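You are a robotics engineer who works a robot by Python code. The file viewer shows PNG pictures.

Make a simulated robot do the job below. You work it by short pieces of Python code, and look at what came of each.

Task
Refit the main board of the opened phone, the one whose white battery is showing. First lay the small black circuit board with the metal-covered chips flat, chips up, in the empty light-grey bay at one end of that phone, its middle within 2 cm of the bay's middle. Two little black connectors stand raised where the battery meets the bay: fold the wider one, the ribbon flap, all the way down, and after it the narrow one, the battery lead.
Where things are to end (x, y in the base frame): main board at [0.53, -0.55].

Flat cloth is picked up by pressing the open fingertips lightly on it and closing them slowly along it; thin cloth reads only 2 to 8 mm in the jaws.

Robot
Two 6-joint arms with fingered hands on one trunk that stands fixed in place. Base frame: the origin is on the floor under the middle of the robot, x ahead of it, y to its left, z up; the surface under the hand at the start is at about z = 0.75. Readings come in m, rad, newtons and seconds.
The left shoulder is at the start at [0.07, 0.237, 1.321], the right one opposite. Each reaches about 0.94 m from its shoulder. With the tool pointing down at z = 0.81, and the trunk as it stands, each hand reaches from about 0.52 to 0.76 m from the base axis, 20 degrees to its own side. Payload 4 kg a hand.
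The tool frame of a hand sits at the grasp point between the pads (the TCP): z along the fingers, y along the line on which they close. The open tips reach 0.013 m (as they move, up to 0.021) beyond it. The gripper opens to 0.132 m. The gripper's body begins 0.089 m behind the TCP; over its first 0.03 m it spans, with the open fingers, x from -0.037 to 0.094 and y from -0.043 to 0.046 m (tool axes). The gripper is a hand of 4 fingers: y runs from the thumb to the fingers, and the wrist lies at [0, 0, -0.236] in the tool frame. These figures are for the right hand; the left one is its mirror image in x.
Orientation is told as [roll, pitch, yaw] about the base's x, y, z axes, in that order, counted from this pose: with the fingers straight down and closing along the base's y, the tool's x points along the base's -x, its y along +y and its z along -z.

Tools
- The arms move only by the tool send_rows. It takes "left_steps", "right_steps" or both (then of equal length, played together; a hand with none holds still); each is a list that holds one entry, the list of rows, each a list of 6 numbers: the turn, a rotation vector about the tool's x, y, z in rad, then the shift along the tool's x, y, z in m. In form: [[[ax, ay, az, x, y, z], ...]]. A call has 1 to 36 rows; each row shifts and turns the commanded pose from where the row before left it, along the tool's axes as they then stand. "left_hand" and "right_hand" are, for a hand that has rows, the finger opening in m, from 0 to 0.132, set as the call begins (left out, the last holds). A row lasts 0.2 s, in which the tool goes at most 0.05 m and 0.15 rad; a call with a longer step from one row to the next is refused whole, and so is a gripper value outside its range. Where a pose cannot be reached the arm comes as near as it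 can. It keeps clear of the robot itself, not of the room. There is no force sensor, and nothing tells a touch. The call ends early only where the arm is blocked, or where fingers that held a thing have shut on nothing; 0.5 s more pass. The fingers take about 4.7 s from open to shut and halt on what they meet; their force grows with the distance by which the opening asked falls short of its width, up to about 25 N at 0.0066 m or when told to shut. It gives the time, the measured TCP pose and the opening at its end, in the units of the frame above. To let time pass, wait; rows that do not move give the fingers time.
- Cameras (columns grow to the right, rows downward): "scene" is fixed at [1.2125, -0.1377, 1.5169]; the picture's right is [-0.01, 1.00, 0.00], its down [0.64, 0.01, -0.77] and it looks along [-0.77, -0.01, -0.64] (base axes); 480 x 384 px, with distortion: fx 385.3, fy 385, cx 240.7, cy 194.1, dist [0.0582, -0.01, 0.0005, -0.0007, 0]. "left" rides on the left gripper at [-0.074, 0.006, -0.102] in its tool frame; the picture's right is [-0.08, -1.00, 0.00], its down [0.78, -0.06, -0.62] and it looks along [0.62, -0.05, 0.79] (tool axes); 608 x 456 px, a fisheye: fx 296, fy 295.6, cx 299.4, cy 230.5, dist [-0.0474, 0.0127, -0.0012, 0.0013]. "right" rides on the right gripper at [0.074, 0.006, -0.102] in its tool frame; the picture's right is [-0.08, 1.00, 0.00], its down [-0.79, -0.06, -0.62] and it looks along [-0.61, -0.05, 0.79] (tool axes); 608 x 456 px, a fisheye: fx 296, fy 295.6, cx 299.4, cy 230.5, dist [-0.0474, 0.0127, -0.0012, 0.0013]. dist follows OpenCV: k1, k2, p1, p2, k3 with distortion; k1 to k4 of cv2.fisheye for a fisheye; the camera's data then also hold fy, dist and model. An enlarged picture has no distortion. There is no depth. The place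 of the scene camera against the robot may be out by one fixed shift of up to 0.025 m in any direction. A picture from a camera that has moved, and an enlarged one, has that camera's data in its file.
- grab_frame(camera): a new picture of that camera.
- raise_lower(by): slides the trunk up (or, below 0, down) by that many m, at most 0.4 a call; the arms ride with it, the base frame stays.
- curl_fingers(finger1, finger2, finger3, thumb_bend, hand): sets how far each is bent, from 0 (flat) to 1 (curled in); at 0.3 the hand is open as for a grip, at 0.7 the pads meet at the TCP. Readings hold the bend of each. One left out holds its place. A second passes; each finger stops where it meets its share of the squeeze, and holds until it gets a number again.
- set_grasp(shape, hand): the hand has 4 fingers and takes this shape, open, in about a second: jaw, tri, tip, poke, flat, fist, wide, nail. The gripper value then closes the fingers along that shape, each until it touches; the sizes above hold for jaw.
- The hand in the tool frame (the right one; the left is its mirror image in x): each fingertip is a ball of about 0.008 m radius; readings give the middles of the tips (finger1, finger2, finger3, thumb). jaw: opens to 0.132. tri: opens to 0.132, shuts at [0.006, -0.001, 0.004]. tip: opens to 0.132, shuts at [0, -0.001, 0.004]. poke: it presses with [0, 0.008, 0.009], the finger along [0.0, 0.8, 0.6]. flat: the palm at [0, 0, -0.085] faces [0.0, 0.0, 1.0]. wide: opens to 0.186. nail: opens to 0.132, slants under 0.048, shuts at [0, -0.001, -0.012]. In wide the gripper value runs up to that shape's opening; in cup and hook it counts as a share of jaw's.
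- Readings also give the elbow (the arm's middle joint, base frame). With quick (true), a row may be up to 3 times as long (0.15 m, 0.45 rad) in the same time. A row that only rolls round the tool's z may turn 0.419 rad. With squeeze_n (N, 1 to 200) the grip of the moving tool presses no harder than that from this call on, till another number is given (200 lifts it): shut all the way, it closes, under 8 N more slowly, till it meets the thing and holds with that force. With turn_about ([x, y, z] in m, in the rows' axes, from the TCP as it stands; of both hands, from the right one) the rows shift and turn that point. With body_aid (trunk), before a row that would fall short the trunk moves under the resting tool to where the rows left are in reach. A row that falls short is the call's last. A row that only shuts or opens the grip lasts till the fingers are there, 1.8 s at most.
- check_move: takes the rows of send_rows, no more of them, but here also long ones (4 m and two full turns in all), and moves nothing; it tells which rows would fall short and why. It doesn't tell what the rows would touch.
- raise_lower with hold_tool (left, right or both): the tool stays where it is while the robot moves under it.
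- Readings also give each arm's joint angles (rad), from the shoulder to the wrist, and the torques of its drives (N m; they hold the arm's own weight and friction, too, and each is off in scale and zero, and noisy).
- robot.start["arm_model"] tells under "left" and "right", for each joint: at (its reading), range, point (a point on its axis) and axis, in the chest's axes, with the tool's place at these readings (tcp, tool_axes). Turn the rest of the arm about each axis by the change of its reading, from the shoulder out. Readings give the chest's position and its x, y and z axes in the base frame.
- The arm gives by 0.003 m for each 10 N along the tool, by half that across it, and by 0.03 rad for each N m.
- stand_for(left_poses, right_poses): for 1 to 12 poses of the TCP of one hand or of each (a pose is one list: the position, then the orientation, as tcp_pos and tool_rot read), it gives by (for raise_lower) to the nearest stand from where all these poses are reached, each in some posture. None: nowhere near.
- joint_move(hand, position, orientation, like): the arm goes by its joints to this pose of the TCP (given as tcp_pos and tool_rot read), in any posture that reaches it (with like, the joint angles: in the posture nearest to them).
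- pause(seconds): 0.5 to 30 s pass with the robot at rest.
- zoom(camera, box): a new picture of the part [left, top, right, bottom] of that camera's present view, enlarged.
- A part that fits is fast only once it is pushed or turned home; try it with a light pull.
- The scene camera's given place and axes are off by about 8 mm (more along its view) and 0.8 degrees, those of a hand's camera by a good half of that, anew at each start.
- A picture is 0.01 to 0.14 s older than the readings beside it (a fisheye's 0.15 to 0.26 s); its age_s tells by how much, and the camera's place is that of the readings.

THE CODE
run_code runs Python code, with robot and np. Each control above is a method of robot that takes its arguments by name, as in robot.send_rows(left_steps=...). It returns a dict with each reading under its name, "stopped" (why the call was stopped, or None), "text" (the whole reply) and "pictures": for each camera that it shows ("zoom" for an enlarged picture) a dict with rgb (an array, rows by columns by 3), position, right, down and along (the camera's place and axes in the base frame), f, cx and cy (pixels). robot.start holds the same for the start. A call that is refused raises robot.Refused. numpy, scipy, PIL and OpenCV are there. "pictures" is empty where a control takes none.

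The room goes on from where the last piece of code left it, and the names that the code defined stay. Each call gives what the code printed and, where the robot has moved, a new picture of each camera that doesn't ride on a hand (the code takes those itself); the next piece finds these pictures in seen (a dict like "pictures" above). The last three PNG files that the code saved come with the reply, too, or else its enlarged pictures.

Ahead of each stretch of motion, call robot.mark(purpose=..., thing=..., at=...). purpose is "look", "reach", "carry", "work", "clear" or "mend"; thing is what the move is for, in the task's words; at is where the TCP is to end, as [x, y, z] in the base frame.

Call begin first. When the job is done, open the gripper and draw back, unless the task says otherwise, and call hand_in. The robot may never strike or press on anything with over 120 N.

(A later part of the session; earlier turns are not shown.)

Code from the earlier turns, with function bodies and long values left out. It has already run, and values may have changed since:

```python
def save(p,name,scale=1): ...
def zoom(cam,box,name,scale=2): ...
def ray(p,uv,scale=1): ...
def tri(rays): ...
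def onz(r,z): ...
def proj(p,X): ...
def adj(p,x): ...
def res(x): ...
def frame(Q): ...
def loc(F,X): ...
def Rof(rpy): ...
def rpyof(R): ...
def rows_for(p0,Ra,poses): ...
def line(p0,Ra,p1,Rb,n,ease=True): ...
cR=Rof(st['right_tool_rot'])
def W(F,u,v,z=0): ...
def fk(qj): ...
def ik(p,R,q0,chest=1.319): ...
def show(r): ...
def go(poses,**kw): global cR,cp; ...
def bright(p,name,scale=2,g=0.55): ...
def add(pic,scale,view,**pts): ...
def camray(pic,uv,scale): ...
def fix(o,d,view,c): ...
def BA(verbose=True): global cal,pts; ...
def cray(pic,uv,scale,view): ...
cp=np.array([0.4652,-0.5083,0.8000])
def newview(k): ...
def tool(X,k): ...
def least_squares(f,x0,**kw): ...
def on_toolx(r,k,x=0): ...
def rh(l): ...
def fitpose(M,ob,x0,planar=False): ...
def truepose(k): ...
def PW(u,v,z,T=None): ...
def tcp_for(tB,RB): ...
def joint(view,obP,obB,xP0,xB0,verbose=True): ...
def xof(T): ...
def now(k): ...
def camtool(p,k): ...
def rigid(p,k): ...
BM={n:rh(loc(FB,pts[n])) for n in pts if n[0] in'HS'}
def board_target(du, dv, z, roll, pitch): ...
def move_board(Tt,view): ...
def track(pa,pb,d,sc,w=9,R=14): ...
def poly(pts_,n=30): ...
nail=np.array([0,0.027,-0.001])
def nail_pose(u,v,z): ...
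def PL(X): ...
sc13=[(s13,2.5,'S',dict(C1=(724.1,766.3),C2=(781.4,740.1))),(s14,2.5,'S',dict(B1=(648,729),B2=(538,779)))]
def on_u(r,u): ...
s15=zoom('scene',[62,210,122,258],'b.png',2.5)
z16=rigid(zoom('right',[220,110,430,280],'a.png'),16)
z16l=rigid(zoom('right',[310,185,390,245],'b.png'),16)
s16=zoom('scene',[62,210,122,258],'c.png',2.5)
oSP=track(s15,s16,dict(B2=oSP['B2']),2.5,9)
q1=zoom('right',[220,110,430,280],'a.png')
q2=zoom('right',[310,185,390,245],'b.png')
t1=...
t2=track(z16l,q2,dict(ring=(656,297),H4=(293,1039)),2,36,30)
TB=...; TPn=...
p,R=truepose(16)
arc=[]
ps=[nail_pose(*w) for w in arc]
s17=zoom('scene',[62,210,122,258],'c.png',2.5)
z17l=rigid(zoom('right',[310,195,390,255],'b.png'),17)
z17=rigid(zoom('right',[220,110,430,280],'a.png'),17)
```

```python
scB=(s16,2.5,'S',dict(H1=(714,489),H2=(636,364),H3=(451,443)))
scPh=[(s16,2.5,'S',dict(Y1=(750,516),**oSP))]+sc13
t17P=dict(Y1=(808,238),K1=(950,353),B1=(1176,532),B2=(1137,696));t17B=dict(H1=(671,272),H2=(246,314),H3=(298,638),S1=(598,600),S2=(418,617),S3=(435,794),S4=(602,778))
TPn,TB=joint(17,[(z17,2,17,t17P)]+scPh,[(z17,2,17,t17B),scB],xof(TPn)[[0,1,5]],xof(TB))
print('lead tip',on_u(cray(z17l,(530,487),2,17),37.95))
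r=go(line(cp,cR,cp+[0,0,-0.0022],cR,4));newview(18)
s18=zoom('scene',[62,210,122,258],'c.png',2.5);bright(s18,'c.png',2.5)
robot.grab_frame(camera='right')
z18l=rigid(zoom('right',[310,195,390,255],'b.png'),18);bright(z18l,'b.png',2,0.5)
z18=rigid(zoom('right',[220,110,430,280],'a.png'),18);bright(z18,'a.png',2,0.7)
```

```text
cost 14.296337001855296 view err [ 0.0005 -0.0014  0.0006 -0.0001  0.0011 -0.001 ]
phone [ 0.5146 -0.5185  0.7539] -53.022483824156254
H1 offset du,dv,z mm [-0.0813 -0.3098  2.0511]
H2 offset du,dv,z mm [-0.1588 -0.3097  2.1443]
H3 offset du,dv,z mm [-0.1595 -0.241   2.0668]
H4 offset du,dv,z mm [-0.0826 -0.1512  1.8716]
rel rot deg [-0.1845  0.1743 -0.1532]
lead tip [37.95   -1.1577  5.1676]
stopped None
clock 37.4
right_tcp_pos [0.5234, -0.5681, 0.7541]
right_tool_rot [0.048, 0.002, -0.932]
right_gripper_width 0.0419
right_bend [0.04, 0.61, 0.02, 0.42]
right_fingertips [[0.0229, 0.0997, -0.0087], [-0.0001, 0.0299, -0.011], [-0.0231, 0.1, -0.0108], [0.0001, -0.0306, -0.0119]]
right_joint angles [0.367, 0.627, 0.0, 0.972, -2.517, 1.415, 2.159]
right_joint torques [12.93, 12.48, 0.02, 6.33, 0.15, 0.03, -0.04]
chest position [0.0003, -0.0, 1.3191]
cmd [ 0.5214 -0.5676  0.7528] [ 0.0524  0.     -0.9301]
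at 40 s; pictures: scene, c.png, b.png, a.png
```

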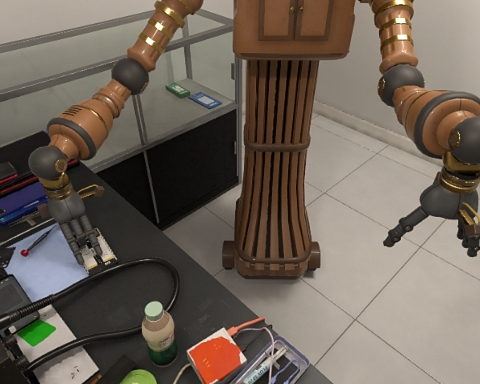

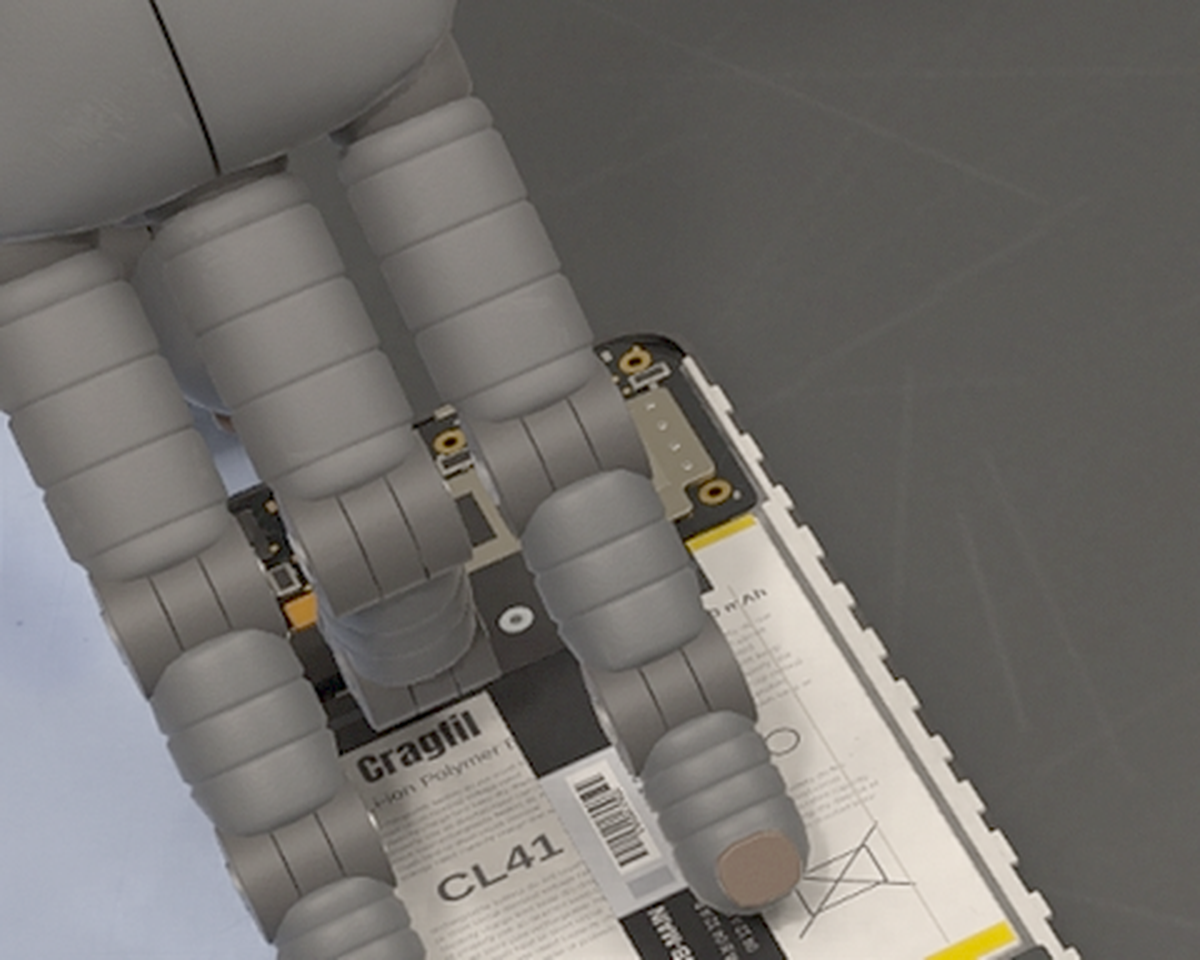

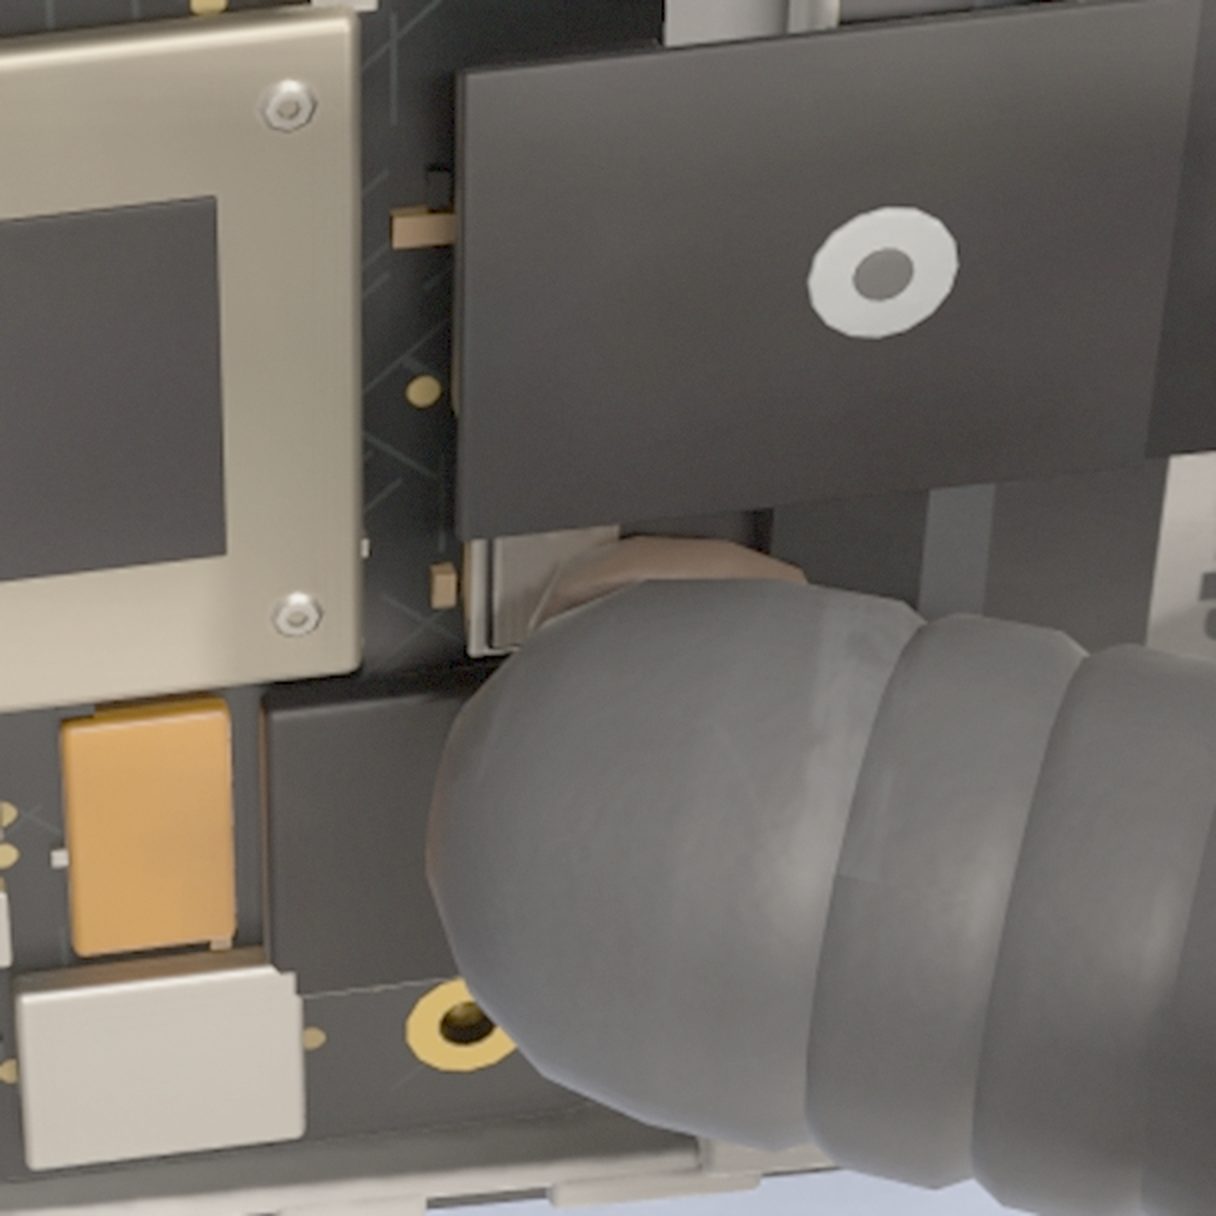

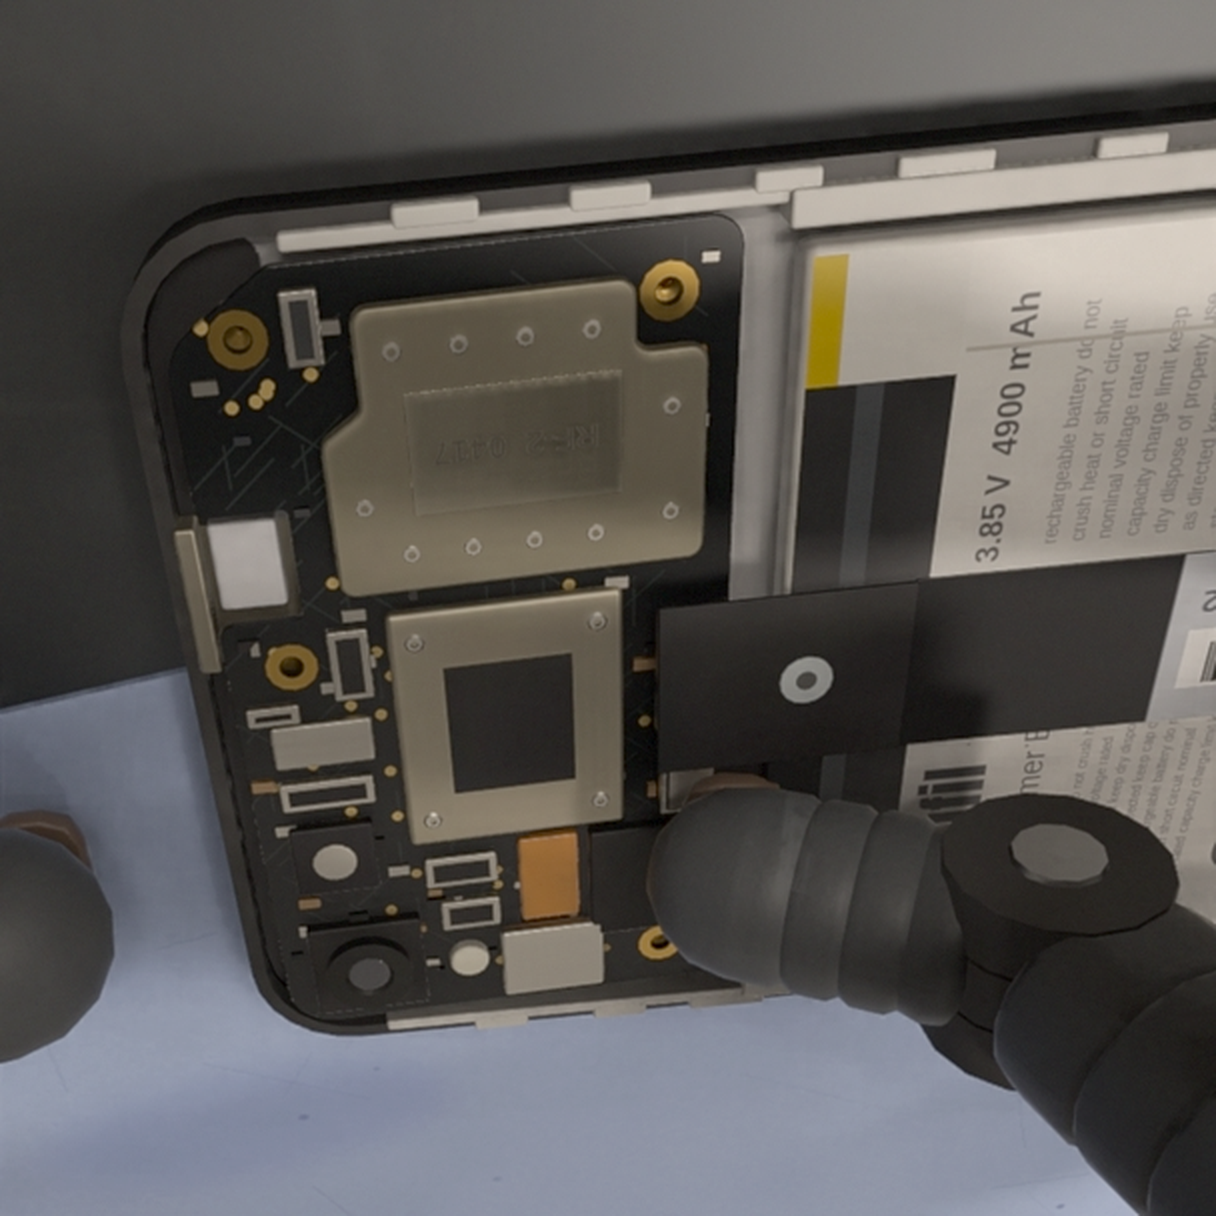

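```python
t18P=track(z17,z18,t17P,2,12,18);t18B=track(z17,z18,t17B,2,14,18);t18S=track(s16,s18,scB[3],2.5,6)
TPn,TB=joint(18,[(z18,2,18,t18P)]+scPh,[(z18,2,18,t18B),(s18,2.5,'S',t18S)],xof(TPn)[[0,1,5]],xof(TB))
print('lead tip far corner',on_u(cray(z18l,(492,648),2,18),43.05))
for uv in[(1100,8),(465,73)]: print(uv,on_u(cray(z18l,uv,2,18),22.6))
up=cp+[0,0,0.016]
robot.mark(purpose='clear',thing='battery lead',at=[float(v) for v in up])
r=go([(cp+[0,0,z],cR) for z in(0.0015,0.004,0.008,0.013,0.016)]);newview(19)
s19=zoom('scene',[62,210,122,258],'c.png',2.5);bright(s19,'c.png',2.5)
robot.grab_frame(camera='right')
z19l=rigid(zoom('right',[305,155,375,215],'b.png'),19);bright(z19l,'b.png',2,0.5)
z19=rigid(zoom('right',[220,90,430,260],'a.png'),19);bright(z19,'a.png',2,0.7)
```

```text
{'Y1': (811.9, 257.3), 'K1': (956.9, 373.9), 'B1': (1186.3, 554.4), 'B2': (1145.6, 719.8)}
weak H2 0.7845924
{'H1': (670.5, 289.2), 'H2': (237.4, 339.0), 'H3': (291.6, 666.2), 'S1': (596.7, 621.2), 'S2': (414.1, 642.6), 'S3': (432.0, 819.6), 'S4': (601.0, 798.9)}
{'H1': (714.5, 491.3), 'H2': (634.9, 361.0), 'H3': (450.6, 440.5)}
cost 16.63479584263386 view err [-0.0012  0.0003 -0.0014 -0.0013  0.0011 -0.0003]
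phone [ 0.5147 -0.5185  0.7539] -53.0089937571751
H1 offset du,dv,z mm [-0.0588 -0.2739  1.6158]
H2 offset du,dv,z mm [-0.1124 -0.2983  2.8898]
H3 offset du,dv,z mm [-0.1143 -0.2369  2.6915]
H4 offset du,dv,z mm [-0.0628 -0.1348  1.1553]
rel rot deg [-2.5191  0.4473 -0.1244]
lead tip far corner [43.05   -0.5531  2.5784]
(1100, 8) [ 22.6    -15.8906   4.4864]
(465, 73) [22.6     0.7304  4.571 ]
stopped None
clock 40.8
right_tcp_pos [0.5215, -0.5664, 0.7695]
right_tool_rot [0.048, 0.002, -0.932]
right_gripper_width 0.0419
right_bend [0.04, 0.61, 0.02, 0.42]
right_fingertips [[0.0229, 0.0997, -0.0087], [-0.0001, 0.0299, -0.011], [-0.0231, 0.1, -0.0108], [0.0001, -0.0306, -0.0119]]
right_joint angles [0.351, 0.646, 0.0, 1.03, -2.498, 1.454, 2.183]
right_joint torques [13.33, 13.0, -0.08, 6.18, 0.22, -0.01, -0.02]
chest position [0.0001, -0.0, 1.3191]
cmd [ 0.5214 -0.5676  0.7688] [ 0.0524  0.     -0.9301]
at 41 s; pictures: scene, c.png, b.png, a.png
```

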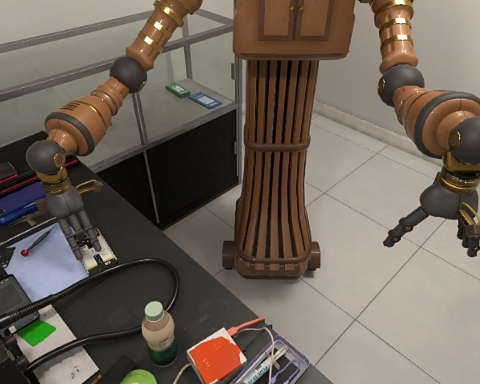

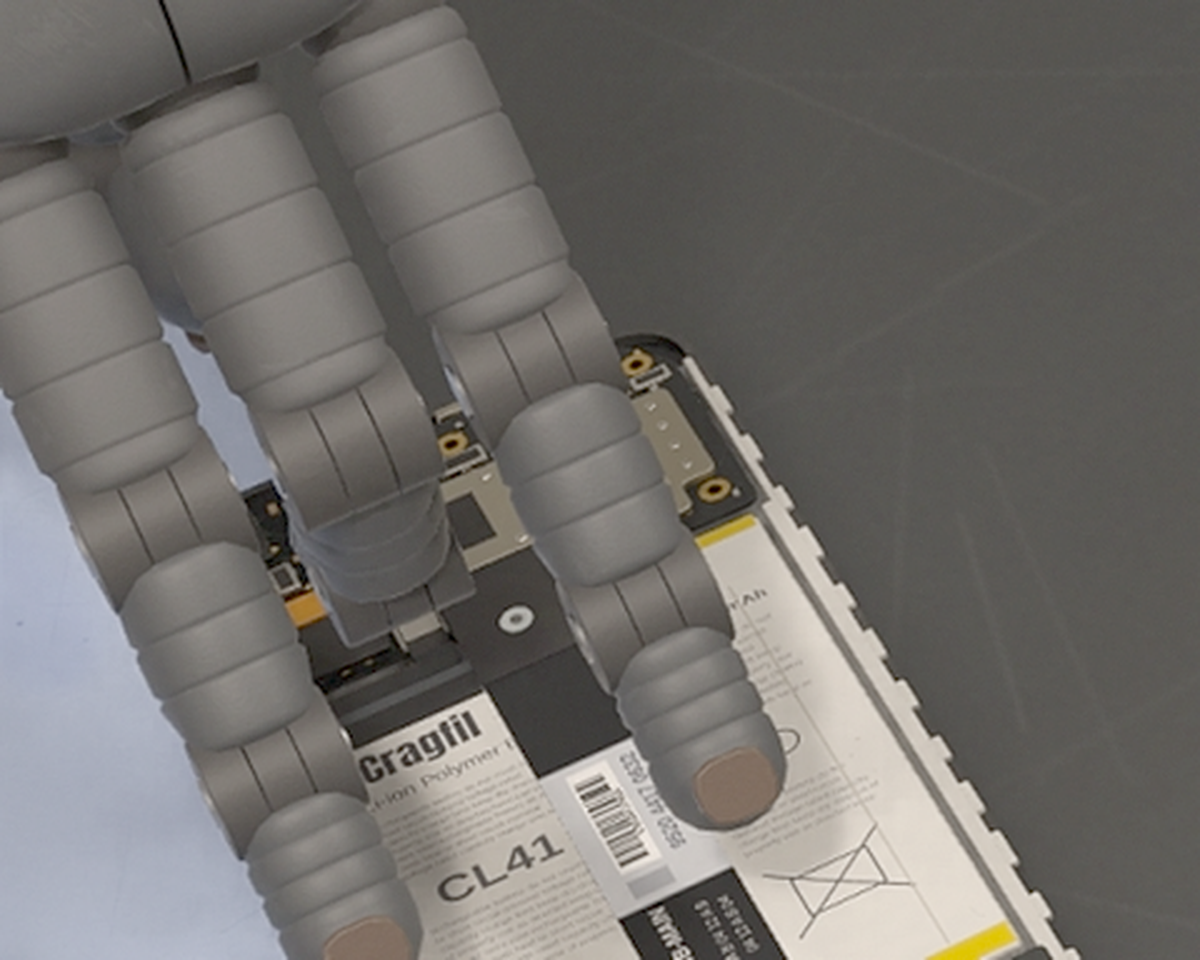

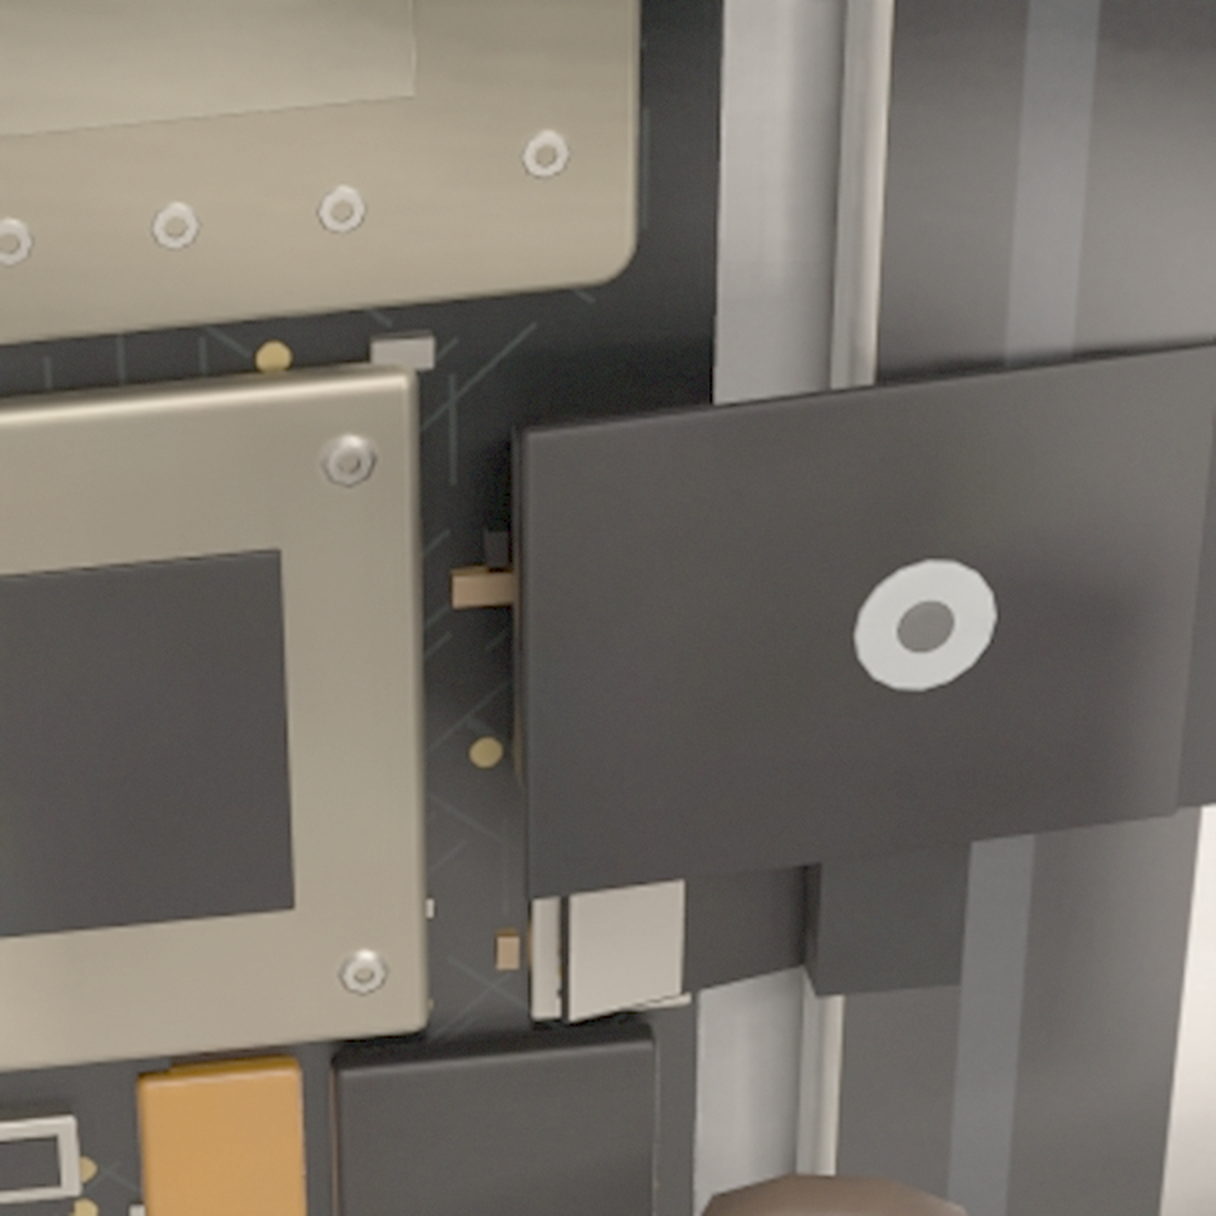

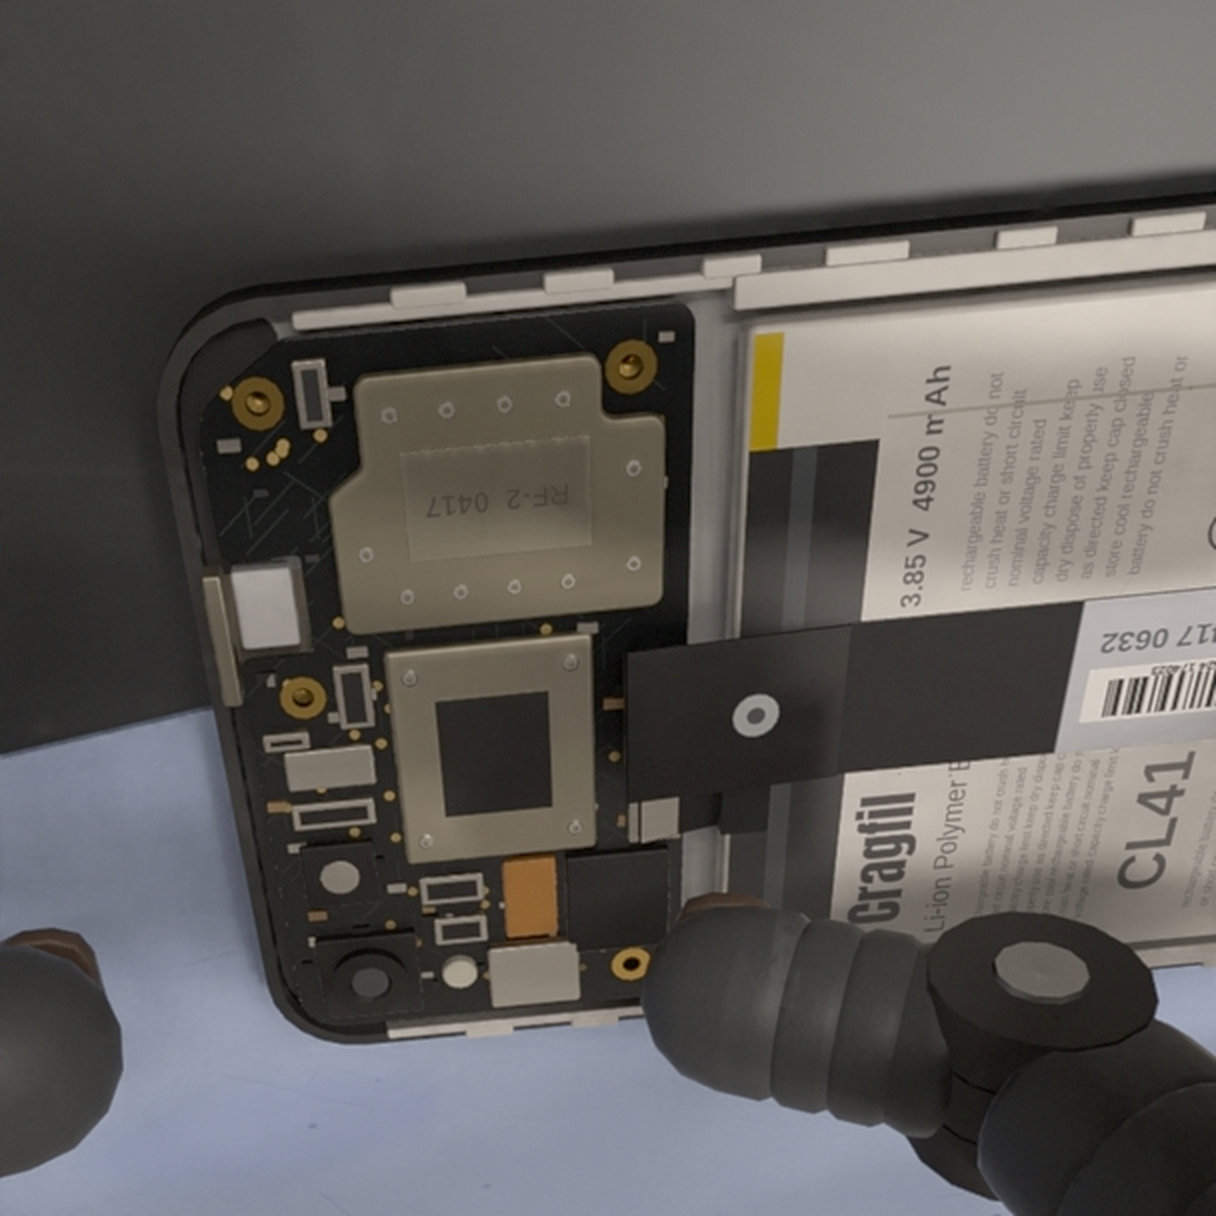

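```python
t19P=dict(Y1=(753,334),K1=(880,438),B1=(1085,602),B2=(1056,752));t19B=dict(H1=(631,367),H2=(258,404),H3=(303,697),H4=(631,964),S1=(571,661),S2=(410,677),S3=(427,841),S4=(575,826))
t19S=track(s16,s19,scB[3],2.5,5)
TPn,TB=joint(19,[(z19,2,19,t19P)]+scPh,[(z19,2,19,t19B),(s19,2.5,'S',t19S)],xof(TPn)[[0,1,5]],xof(TB))
print(ray(z19,(756,715),2)[1],ray(z19l,(925,626),2)[1])
L=[on_u(cray(z19l,uv,2,19),43.05) for uv in[(805,968),(700,990),(566,1024)]];print('lead',L,np.degrees(np.arctan2(L[2][2]-L[0][2],L[2][1]-L[0][1])),np.degrees(np.arctan2(L[1][2]-L[0][2],L[1][1]-L[0][1])))
L=[on_u(cray(z19l,uv,2,19),22.6) for uv in[(1210,346),(525,434)]];print('ribbon',L,np.degrees(np.arctan2(L[1][2]-L[0][2],L[1][1]-L[0][1])))
print('socket',[on_u(cray(z19l,uv,2,19),43.6) for uv in[(533,1019),(690,1003)]])
print('board middle',TB[0]+TB[1]@rh([29.5,14.5,0]))
a=zoom('right',[330,193,360,215],'a.png');bright(a,'a.png',1.5,0.5)
b=zoom('right',[250,120,370,165],'b.png');bright(b,'b.png',2,0.5)
```

```text
{'H1': (714.2, 488.9), 'H2': (636.0, 363.9), 'H3': (451.4, 442.8)}
cost 15.567859321727742 view err [-0.0001 -0.001  -0.0009 -0.0009  0.0022 -0.0009]
phone [ 0.5146 -0.5184  0.7539] -53.09600542463233
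H1 offset du,dv,z mm [-0.0207 -0.0924  1.8958]
H2 offset du,dv,z mm [-0.0594 -0.0923  2.0119]
H3 offset du,dv,z mm [-0.0591 -0.0578  2.1159]
H4 offset du,dv,z mm [-0.0202 -0.0129  2.1362]
rel rot deg [-0.2291 -0.2333 -0.0761]
[ 0.4611 -0.2678 -0.846 ] [ 0.4613 -0.2682 -0.8458]
lead [array([43.05 , -8.162,  2.317]), array([43.05  , -4.8151,  2.9524]), array([43.05  , -0.5259,  4.0749])] 12.964476562786423 10.749912129997064
ribbon [array([ 22.6   , -18.2553,   4.2713]), array([22.6   ,  0.8698,  5.4793])] 3.6141626222586942
socket [array([43.6   ,  0.2807,  2.8185]), array([43.6   , -4.5494,  2.7891])]
board middle [ 0.5208 -0.5506  0.756 ]
at 41 s; pictures: a.png, b.png
```

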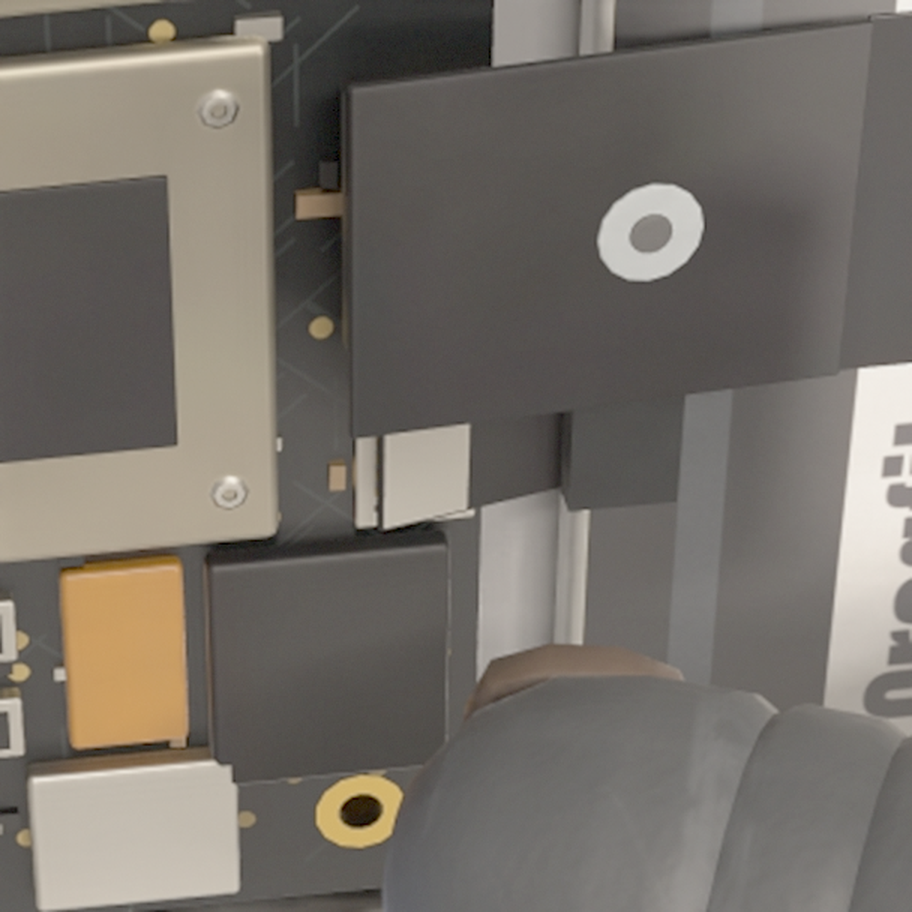

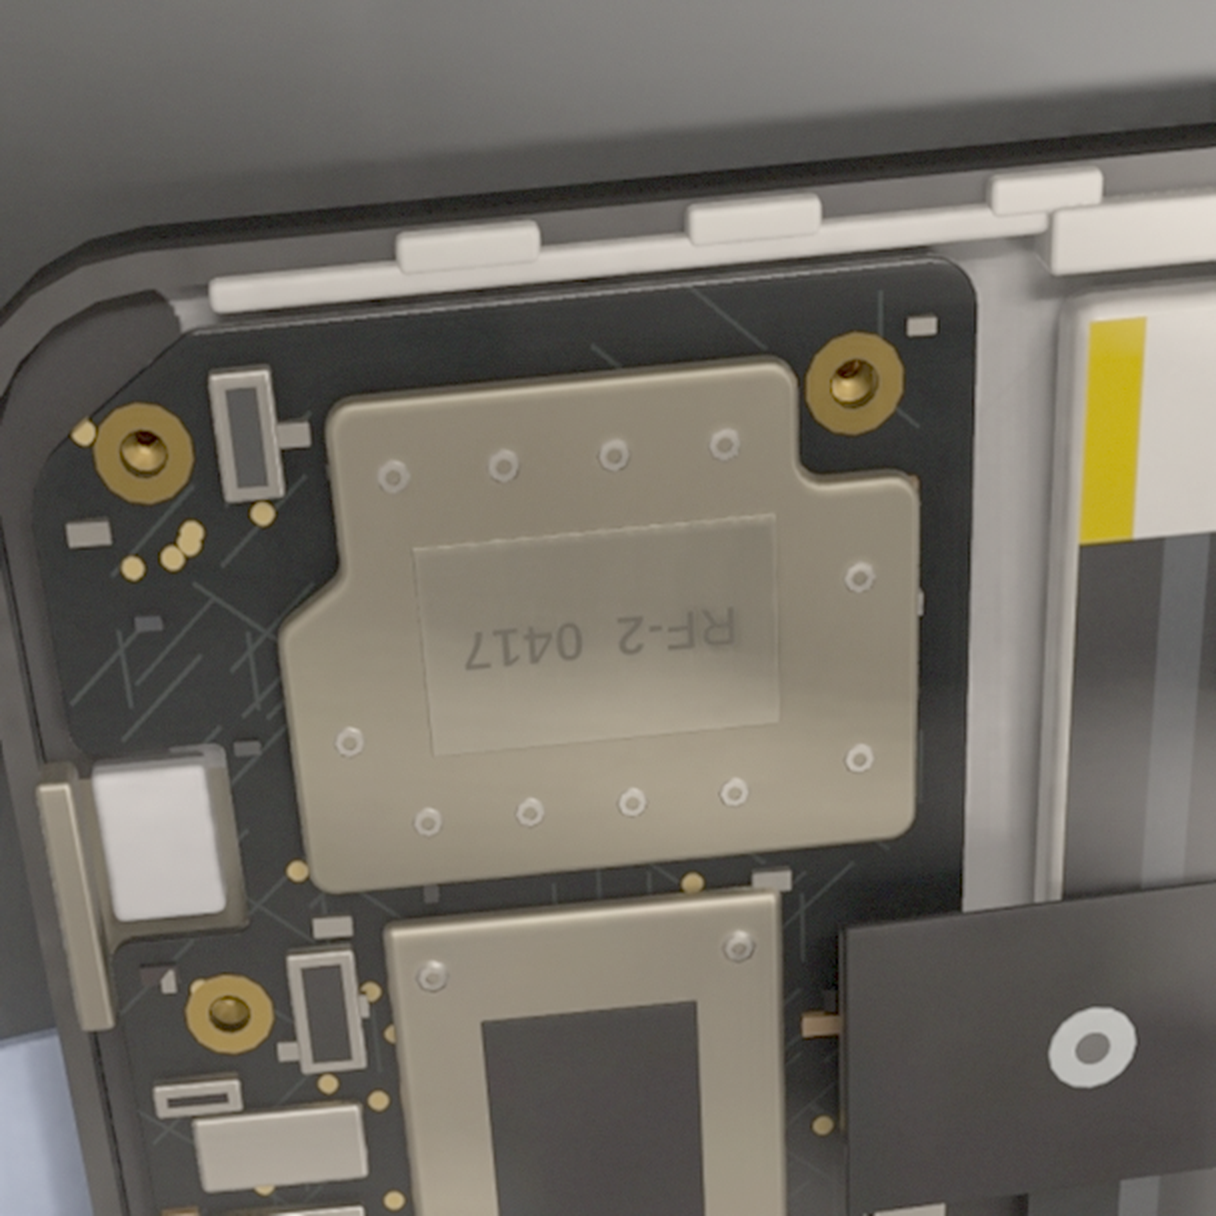

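```python
way=[(41.5,-0.5,16.5),(37,5.5,14.5),(32.5,11,11.5),(30,13.8,8),(29.5,14.5,5),(29.5,14.5,3.2)]
ps=[nail_pose(*w) for w in way]+[nail_pose(29.5,14.5,z) for z in(2.1,1.2,0.4,-0.2,-0.2)]
robot.mark(purpose='work',thing='main board',at=[float(v) for v in ps[-1][0]])
r=go(ps);newview(20)
s20=zoom('scene',[62,210,122,258],'c.png',2.5);bright(s20,'c.png',2.5)
robot.grab_frame(camera='right')
z20l=rigid(zoom('right',[350,210,430,280],'b.png'),20);bright(z20l,'b.png',2,0.5)
z20=rigid(zoom('right',[260,140,470,310],'a.png'),20);bright(z20,'a.png',2,0.7)
```

```text
stopped None
clock 43.4
right_tcp_pos [0.4994, -0.5666, 0.7517]
right_tool_rot [0.05, 0.0, -0.932]
right_gripper_width 0.0422
right_bend [0.04, 0.61, 0.02, 0.42]
right_fingertips [[0.0229, 0.0997, -0.0087], [-0.0001, 0.0299, -0.011], [-0.0231, 0.1, -0.0108], [0.0001, -0.0306, -0.0119]]
right_joint angles [0.269, 0.663, 0.0, 1.077, -2.459, 1.417, 2.199]
right_joint torques [10.42, 13.29, -0.27, 5.5, 0.15, 0.03, -0.02]
chest position [0.0001, 0.0003, 1.3192]
cmd [ 0.4989 -0.5671  0.7513] [ 0.0524 -0.     -0.9301]
at 43 s; pictures: scene, c.png, b.png, a.png
```

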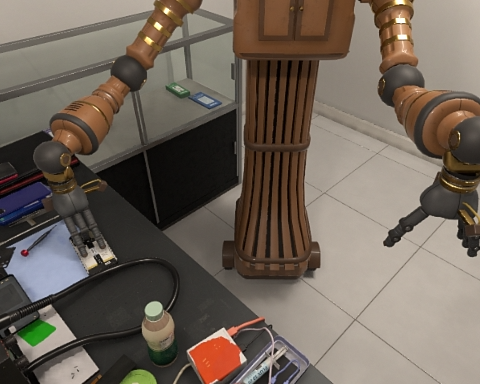

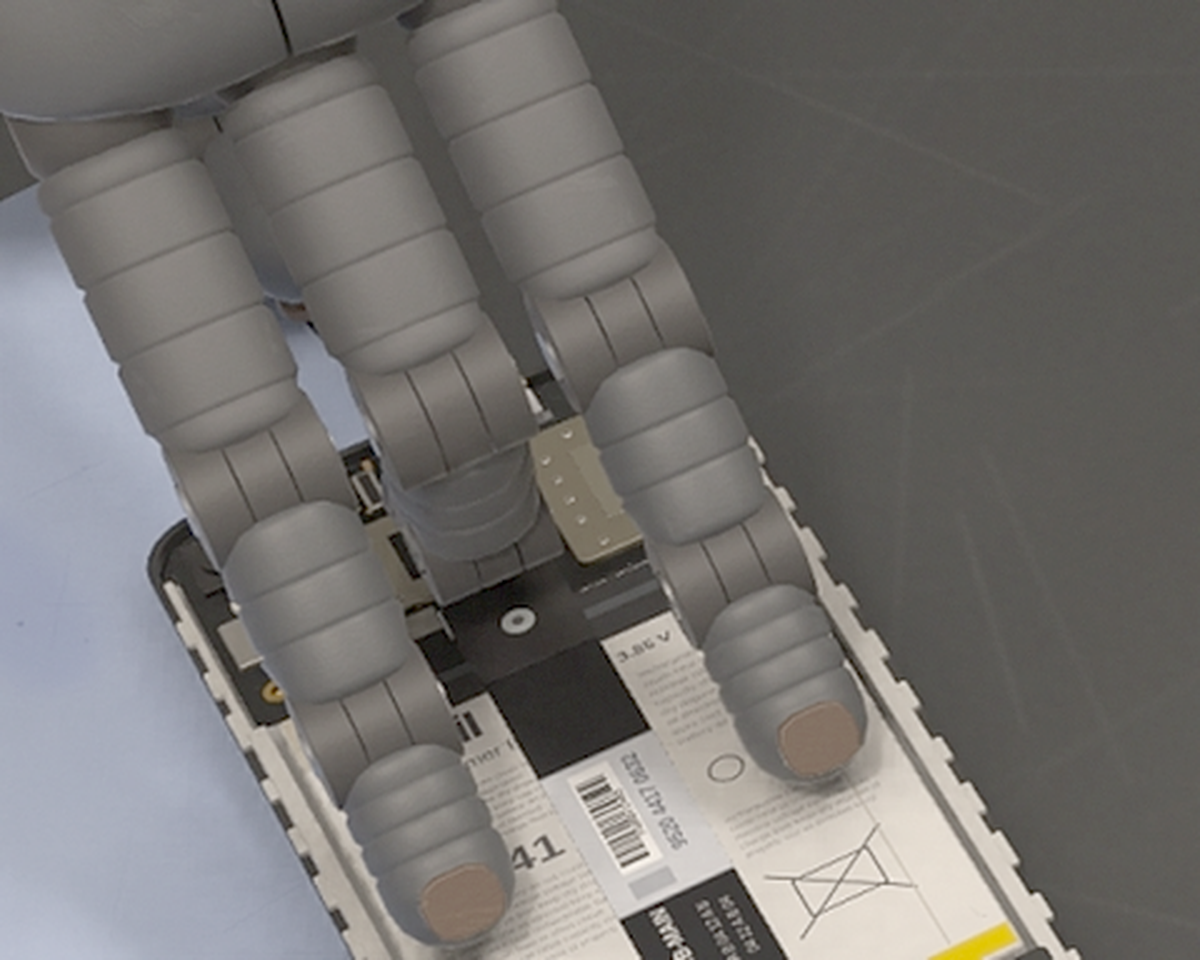

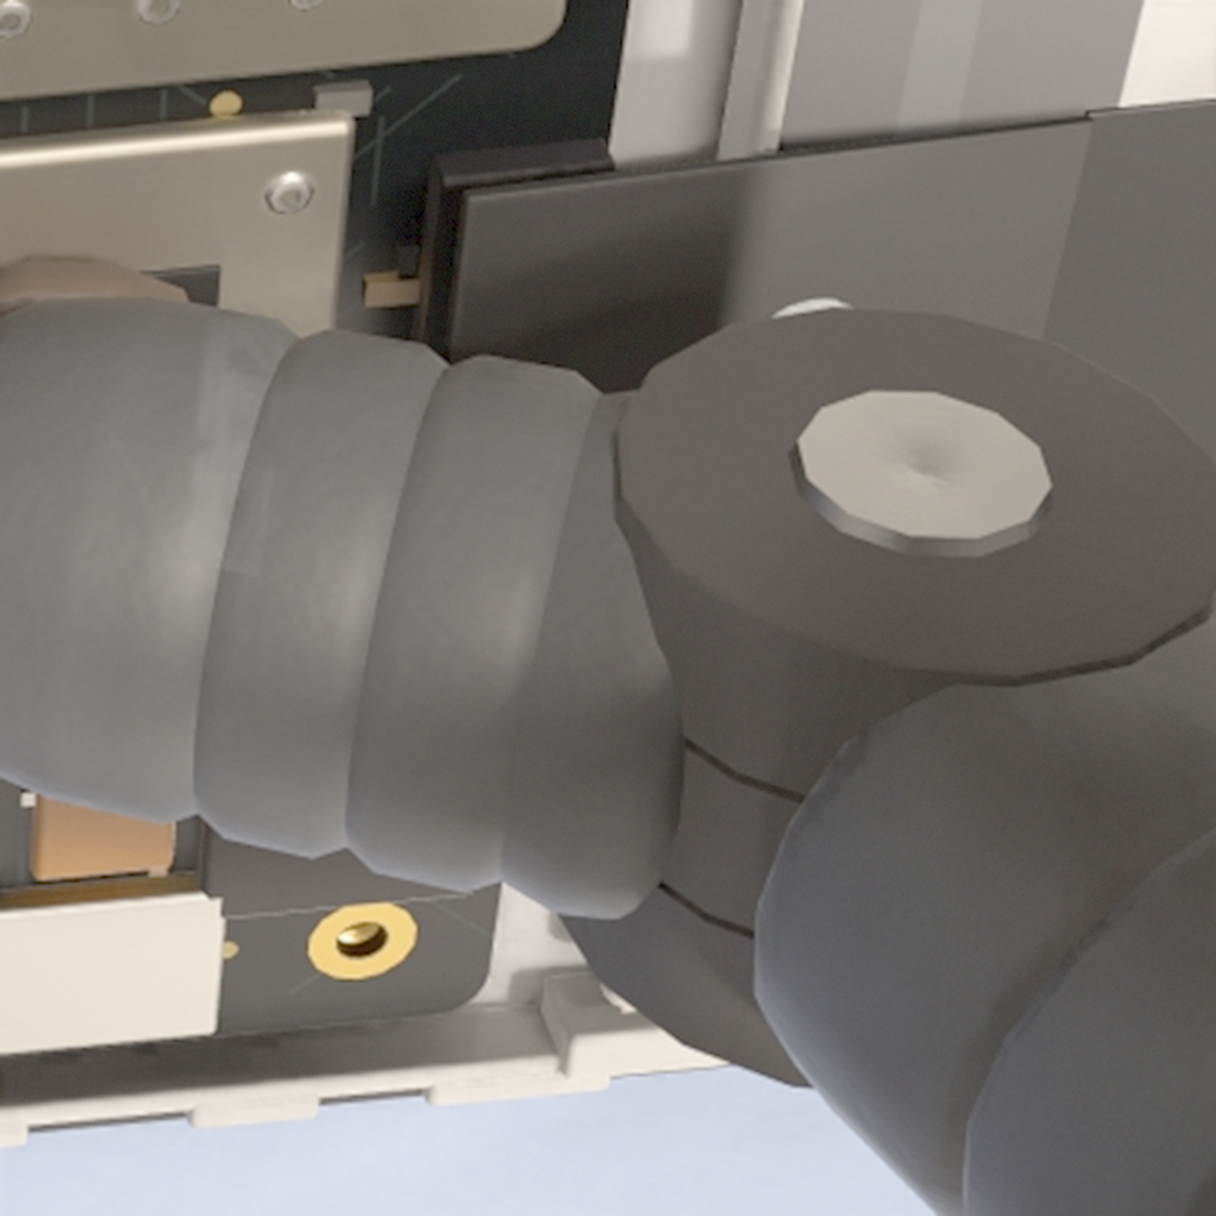

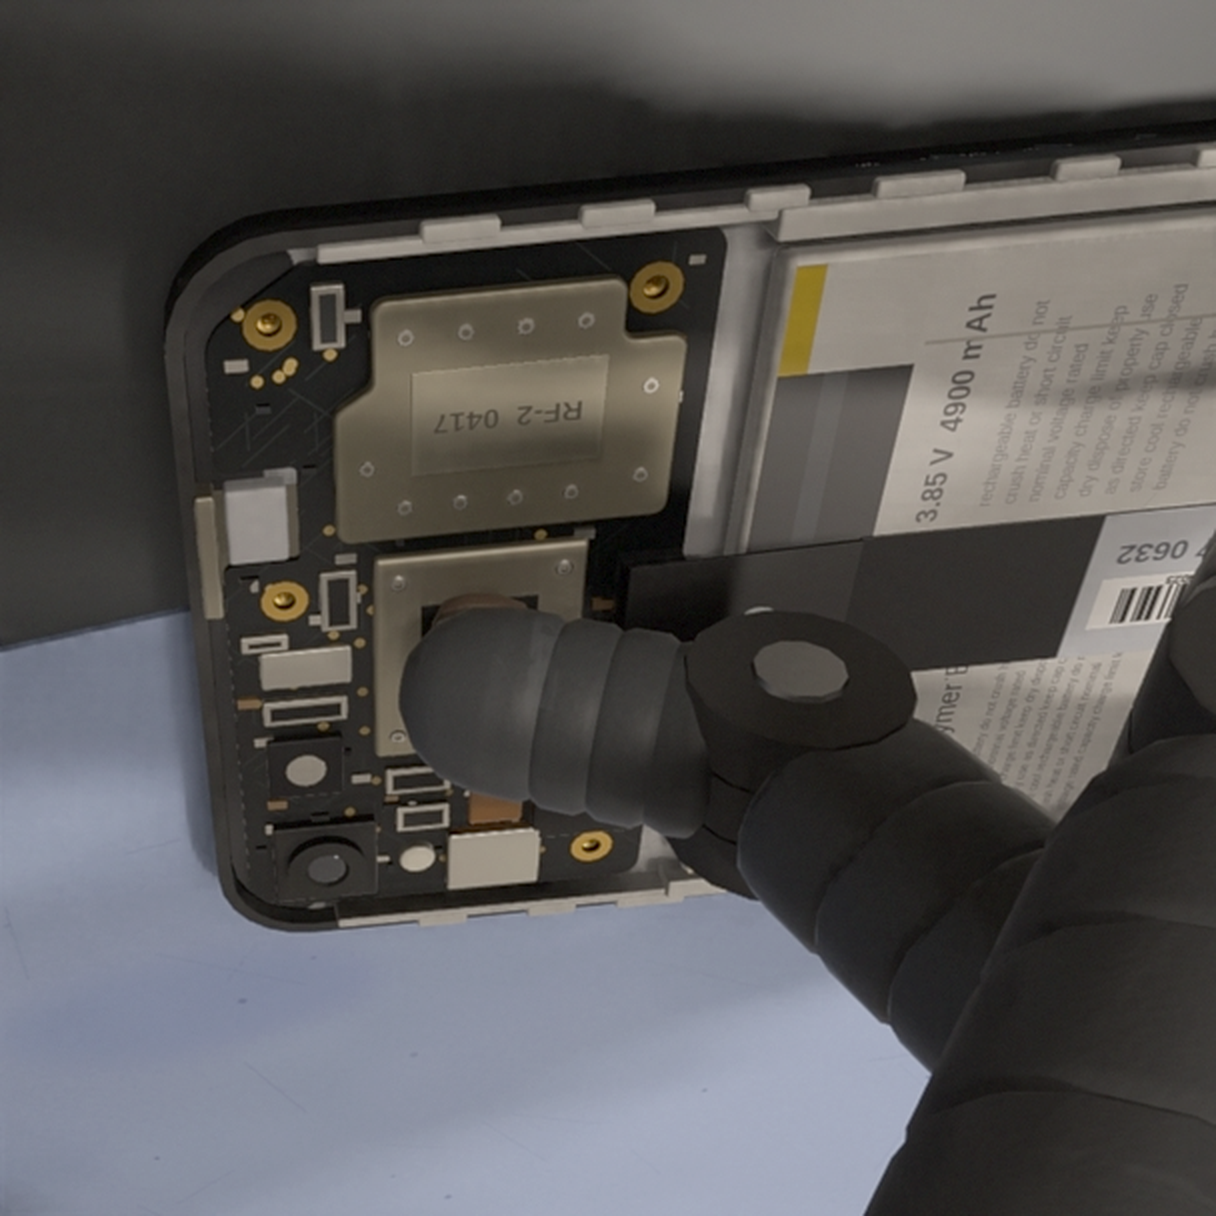

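```python
oS20=track(s15,s20,dict(B1=(647.7,729.4),B2=(537.5,779.3),C1=(724.0,766.6)),2.5,8)
oB20=dict(H1=(657,287),H2=(269,325),H3=(284,601),H4=(591,846),S1=(564,566),S2=(399,582),S3=(398,737))
oP20=dict(Y1=(798,267),K1=(915,364),B1=(1106,516),B2=(1056,658))
TPn,TB=joint(20,[(z20,2,20,oP20),(s20,2.5,'S',oS20)],[(z20,2,20,oB20),(s20,2.5,'S',dict(H4=(279,690)))],xof(TPn)[[0,1,5]],xof(TB))
L=[on_u(cray(z20l,uv,2,20),22.6) for uv in[(1090,121),(467,194)]];print('ribbon',L,np.degrees(np.arctan2(L[1][2]-L[0][2],L[1][1]-L[0][1])))
p,R=truepose(20);print('nail',PL(p+R@nail))
a=zoom('scene',[76,234,92,247],'a.png',2);bright(a,'a.png',2)
```

```text
weak C1 0.6328625
{'B1': (649.3, 730.2), 'B2': (540.3, 780.2), 'C1': (725.6, 767.3)}
cost 8.480908686525913 view err [ 0.0002 -0.0002  0.0001  0.0001  0.0007 -0.0003]
phone [ 0.5148 -0.5181  0.7539] -53.25344843153473
H1 offset du,dv,z mm [ 0.014  -0.1016  0.462 ]
H2 offset du,dv,z mm [ 0.0683 -0.1018  0.4423]
H3 offset du,dv,z mm [ 0.0686 -0.1491  0.6062]
H4 offset du,dv,z mm [ 0.0143 -0.2108  0.8411]
rel rot deg [ 0.0393 -0.368   0.1059]
ribbon [array([ 22.6   , -18.534 ,   4.1195]), array([22.6   ,  0.7885,  4.7398])] 1.838766768048372
nail [30.0351 14.4516  0.2124]
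at 43 s; pictures: a.png
```

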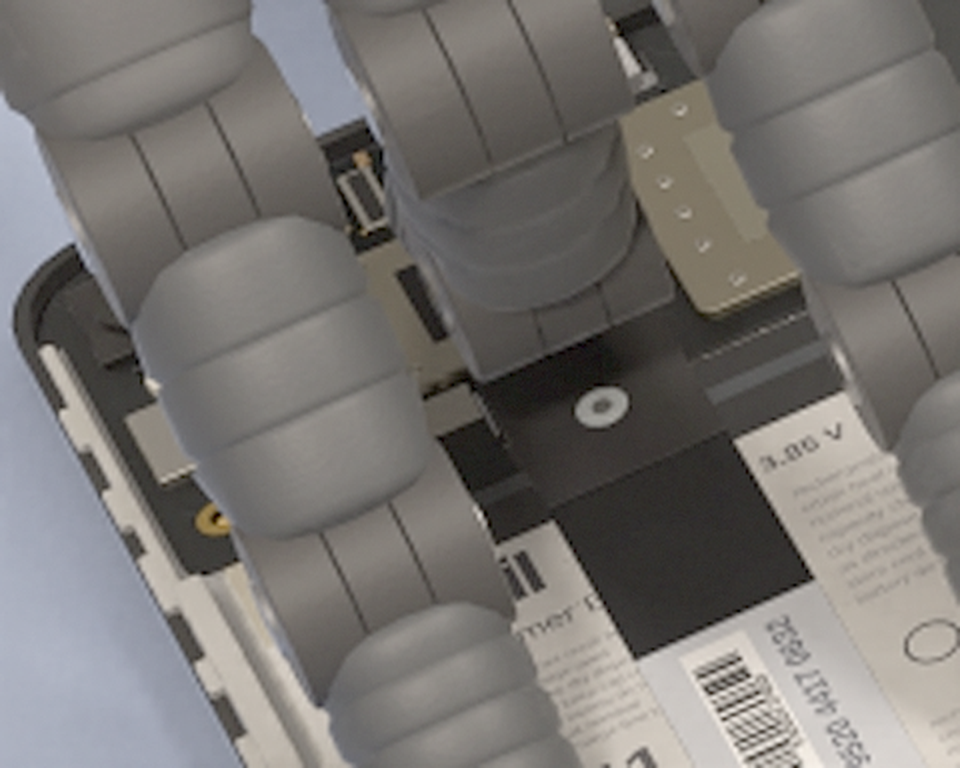

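```python
way=[(29.5,14.5,1.5),(29.5,14,5),(29.3,11,8.2),(28.8,5,9.3),(28.2,-1,9),(28,-3.5,8)]
ps=[nail_pose(*w) for w in way]
robot.mark(purpose='reach',thing='ribbon flap',at=[float(v) for v in ps[-1][0]])
r=go(ps);newview(21)
s21=zoom('scene',[62,210,122,258],'c.png',2.5);robot.grab_frame(camera='right')
s21=zoom('scene',[62,210,122,258],'c.png',2.5);bright(s21,'c.png',2.5)
z21=rigid(zoom('right',[230,140,440,310],'a.png'),21);bright(z21,'a.png',2,0.7)
```

```text
stopped None
clock 44.9
right_tcp_pos [0.5133, -0.555, 0.7589]
right_tool_rot [0.048, 0.002, -0.932]
right_gripper_width 0.0422
right_bend [0.04, 0.61, 0.02, 0.42]
right_fingertips [[0.0229, 0.0997, -0.0087], [-0.0001, 0.0299, -0.011], [-0.0231, 0.1, -0.0108], [0.0001, -0.0306, -0.0119]]
right_joint angles [0.302, 0.637, 0.0, 1.084, -2.494, 1.449, 2.217]
right_joint torques [12.72, 12.94, 0.09, 5.76, 0.12, -0.14, -0.03]
chest position [0.0003, -0.0, 1.3191]
cmd [ 0.5125 -0.5548  0.7595] [ 0.0524 -0.     -0.9301]
at 45 s; pictures: scene, c.png, a.png
```

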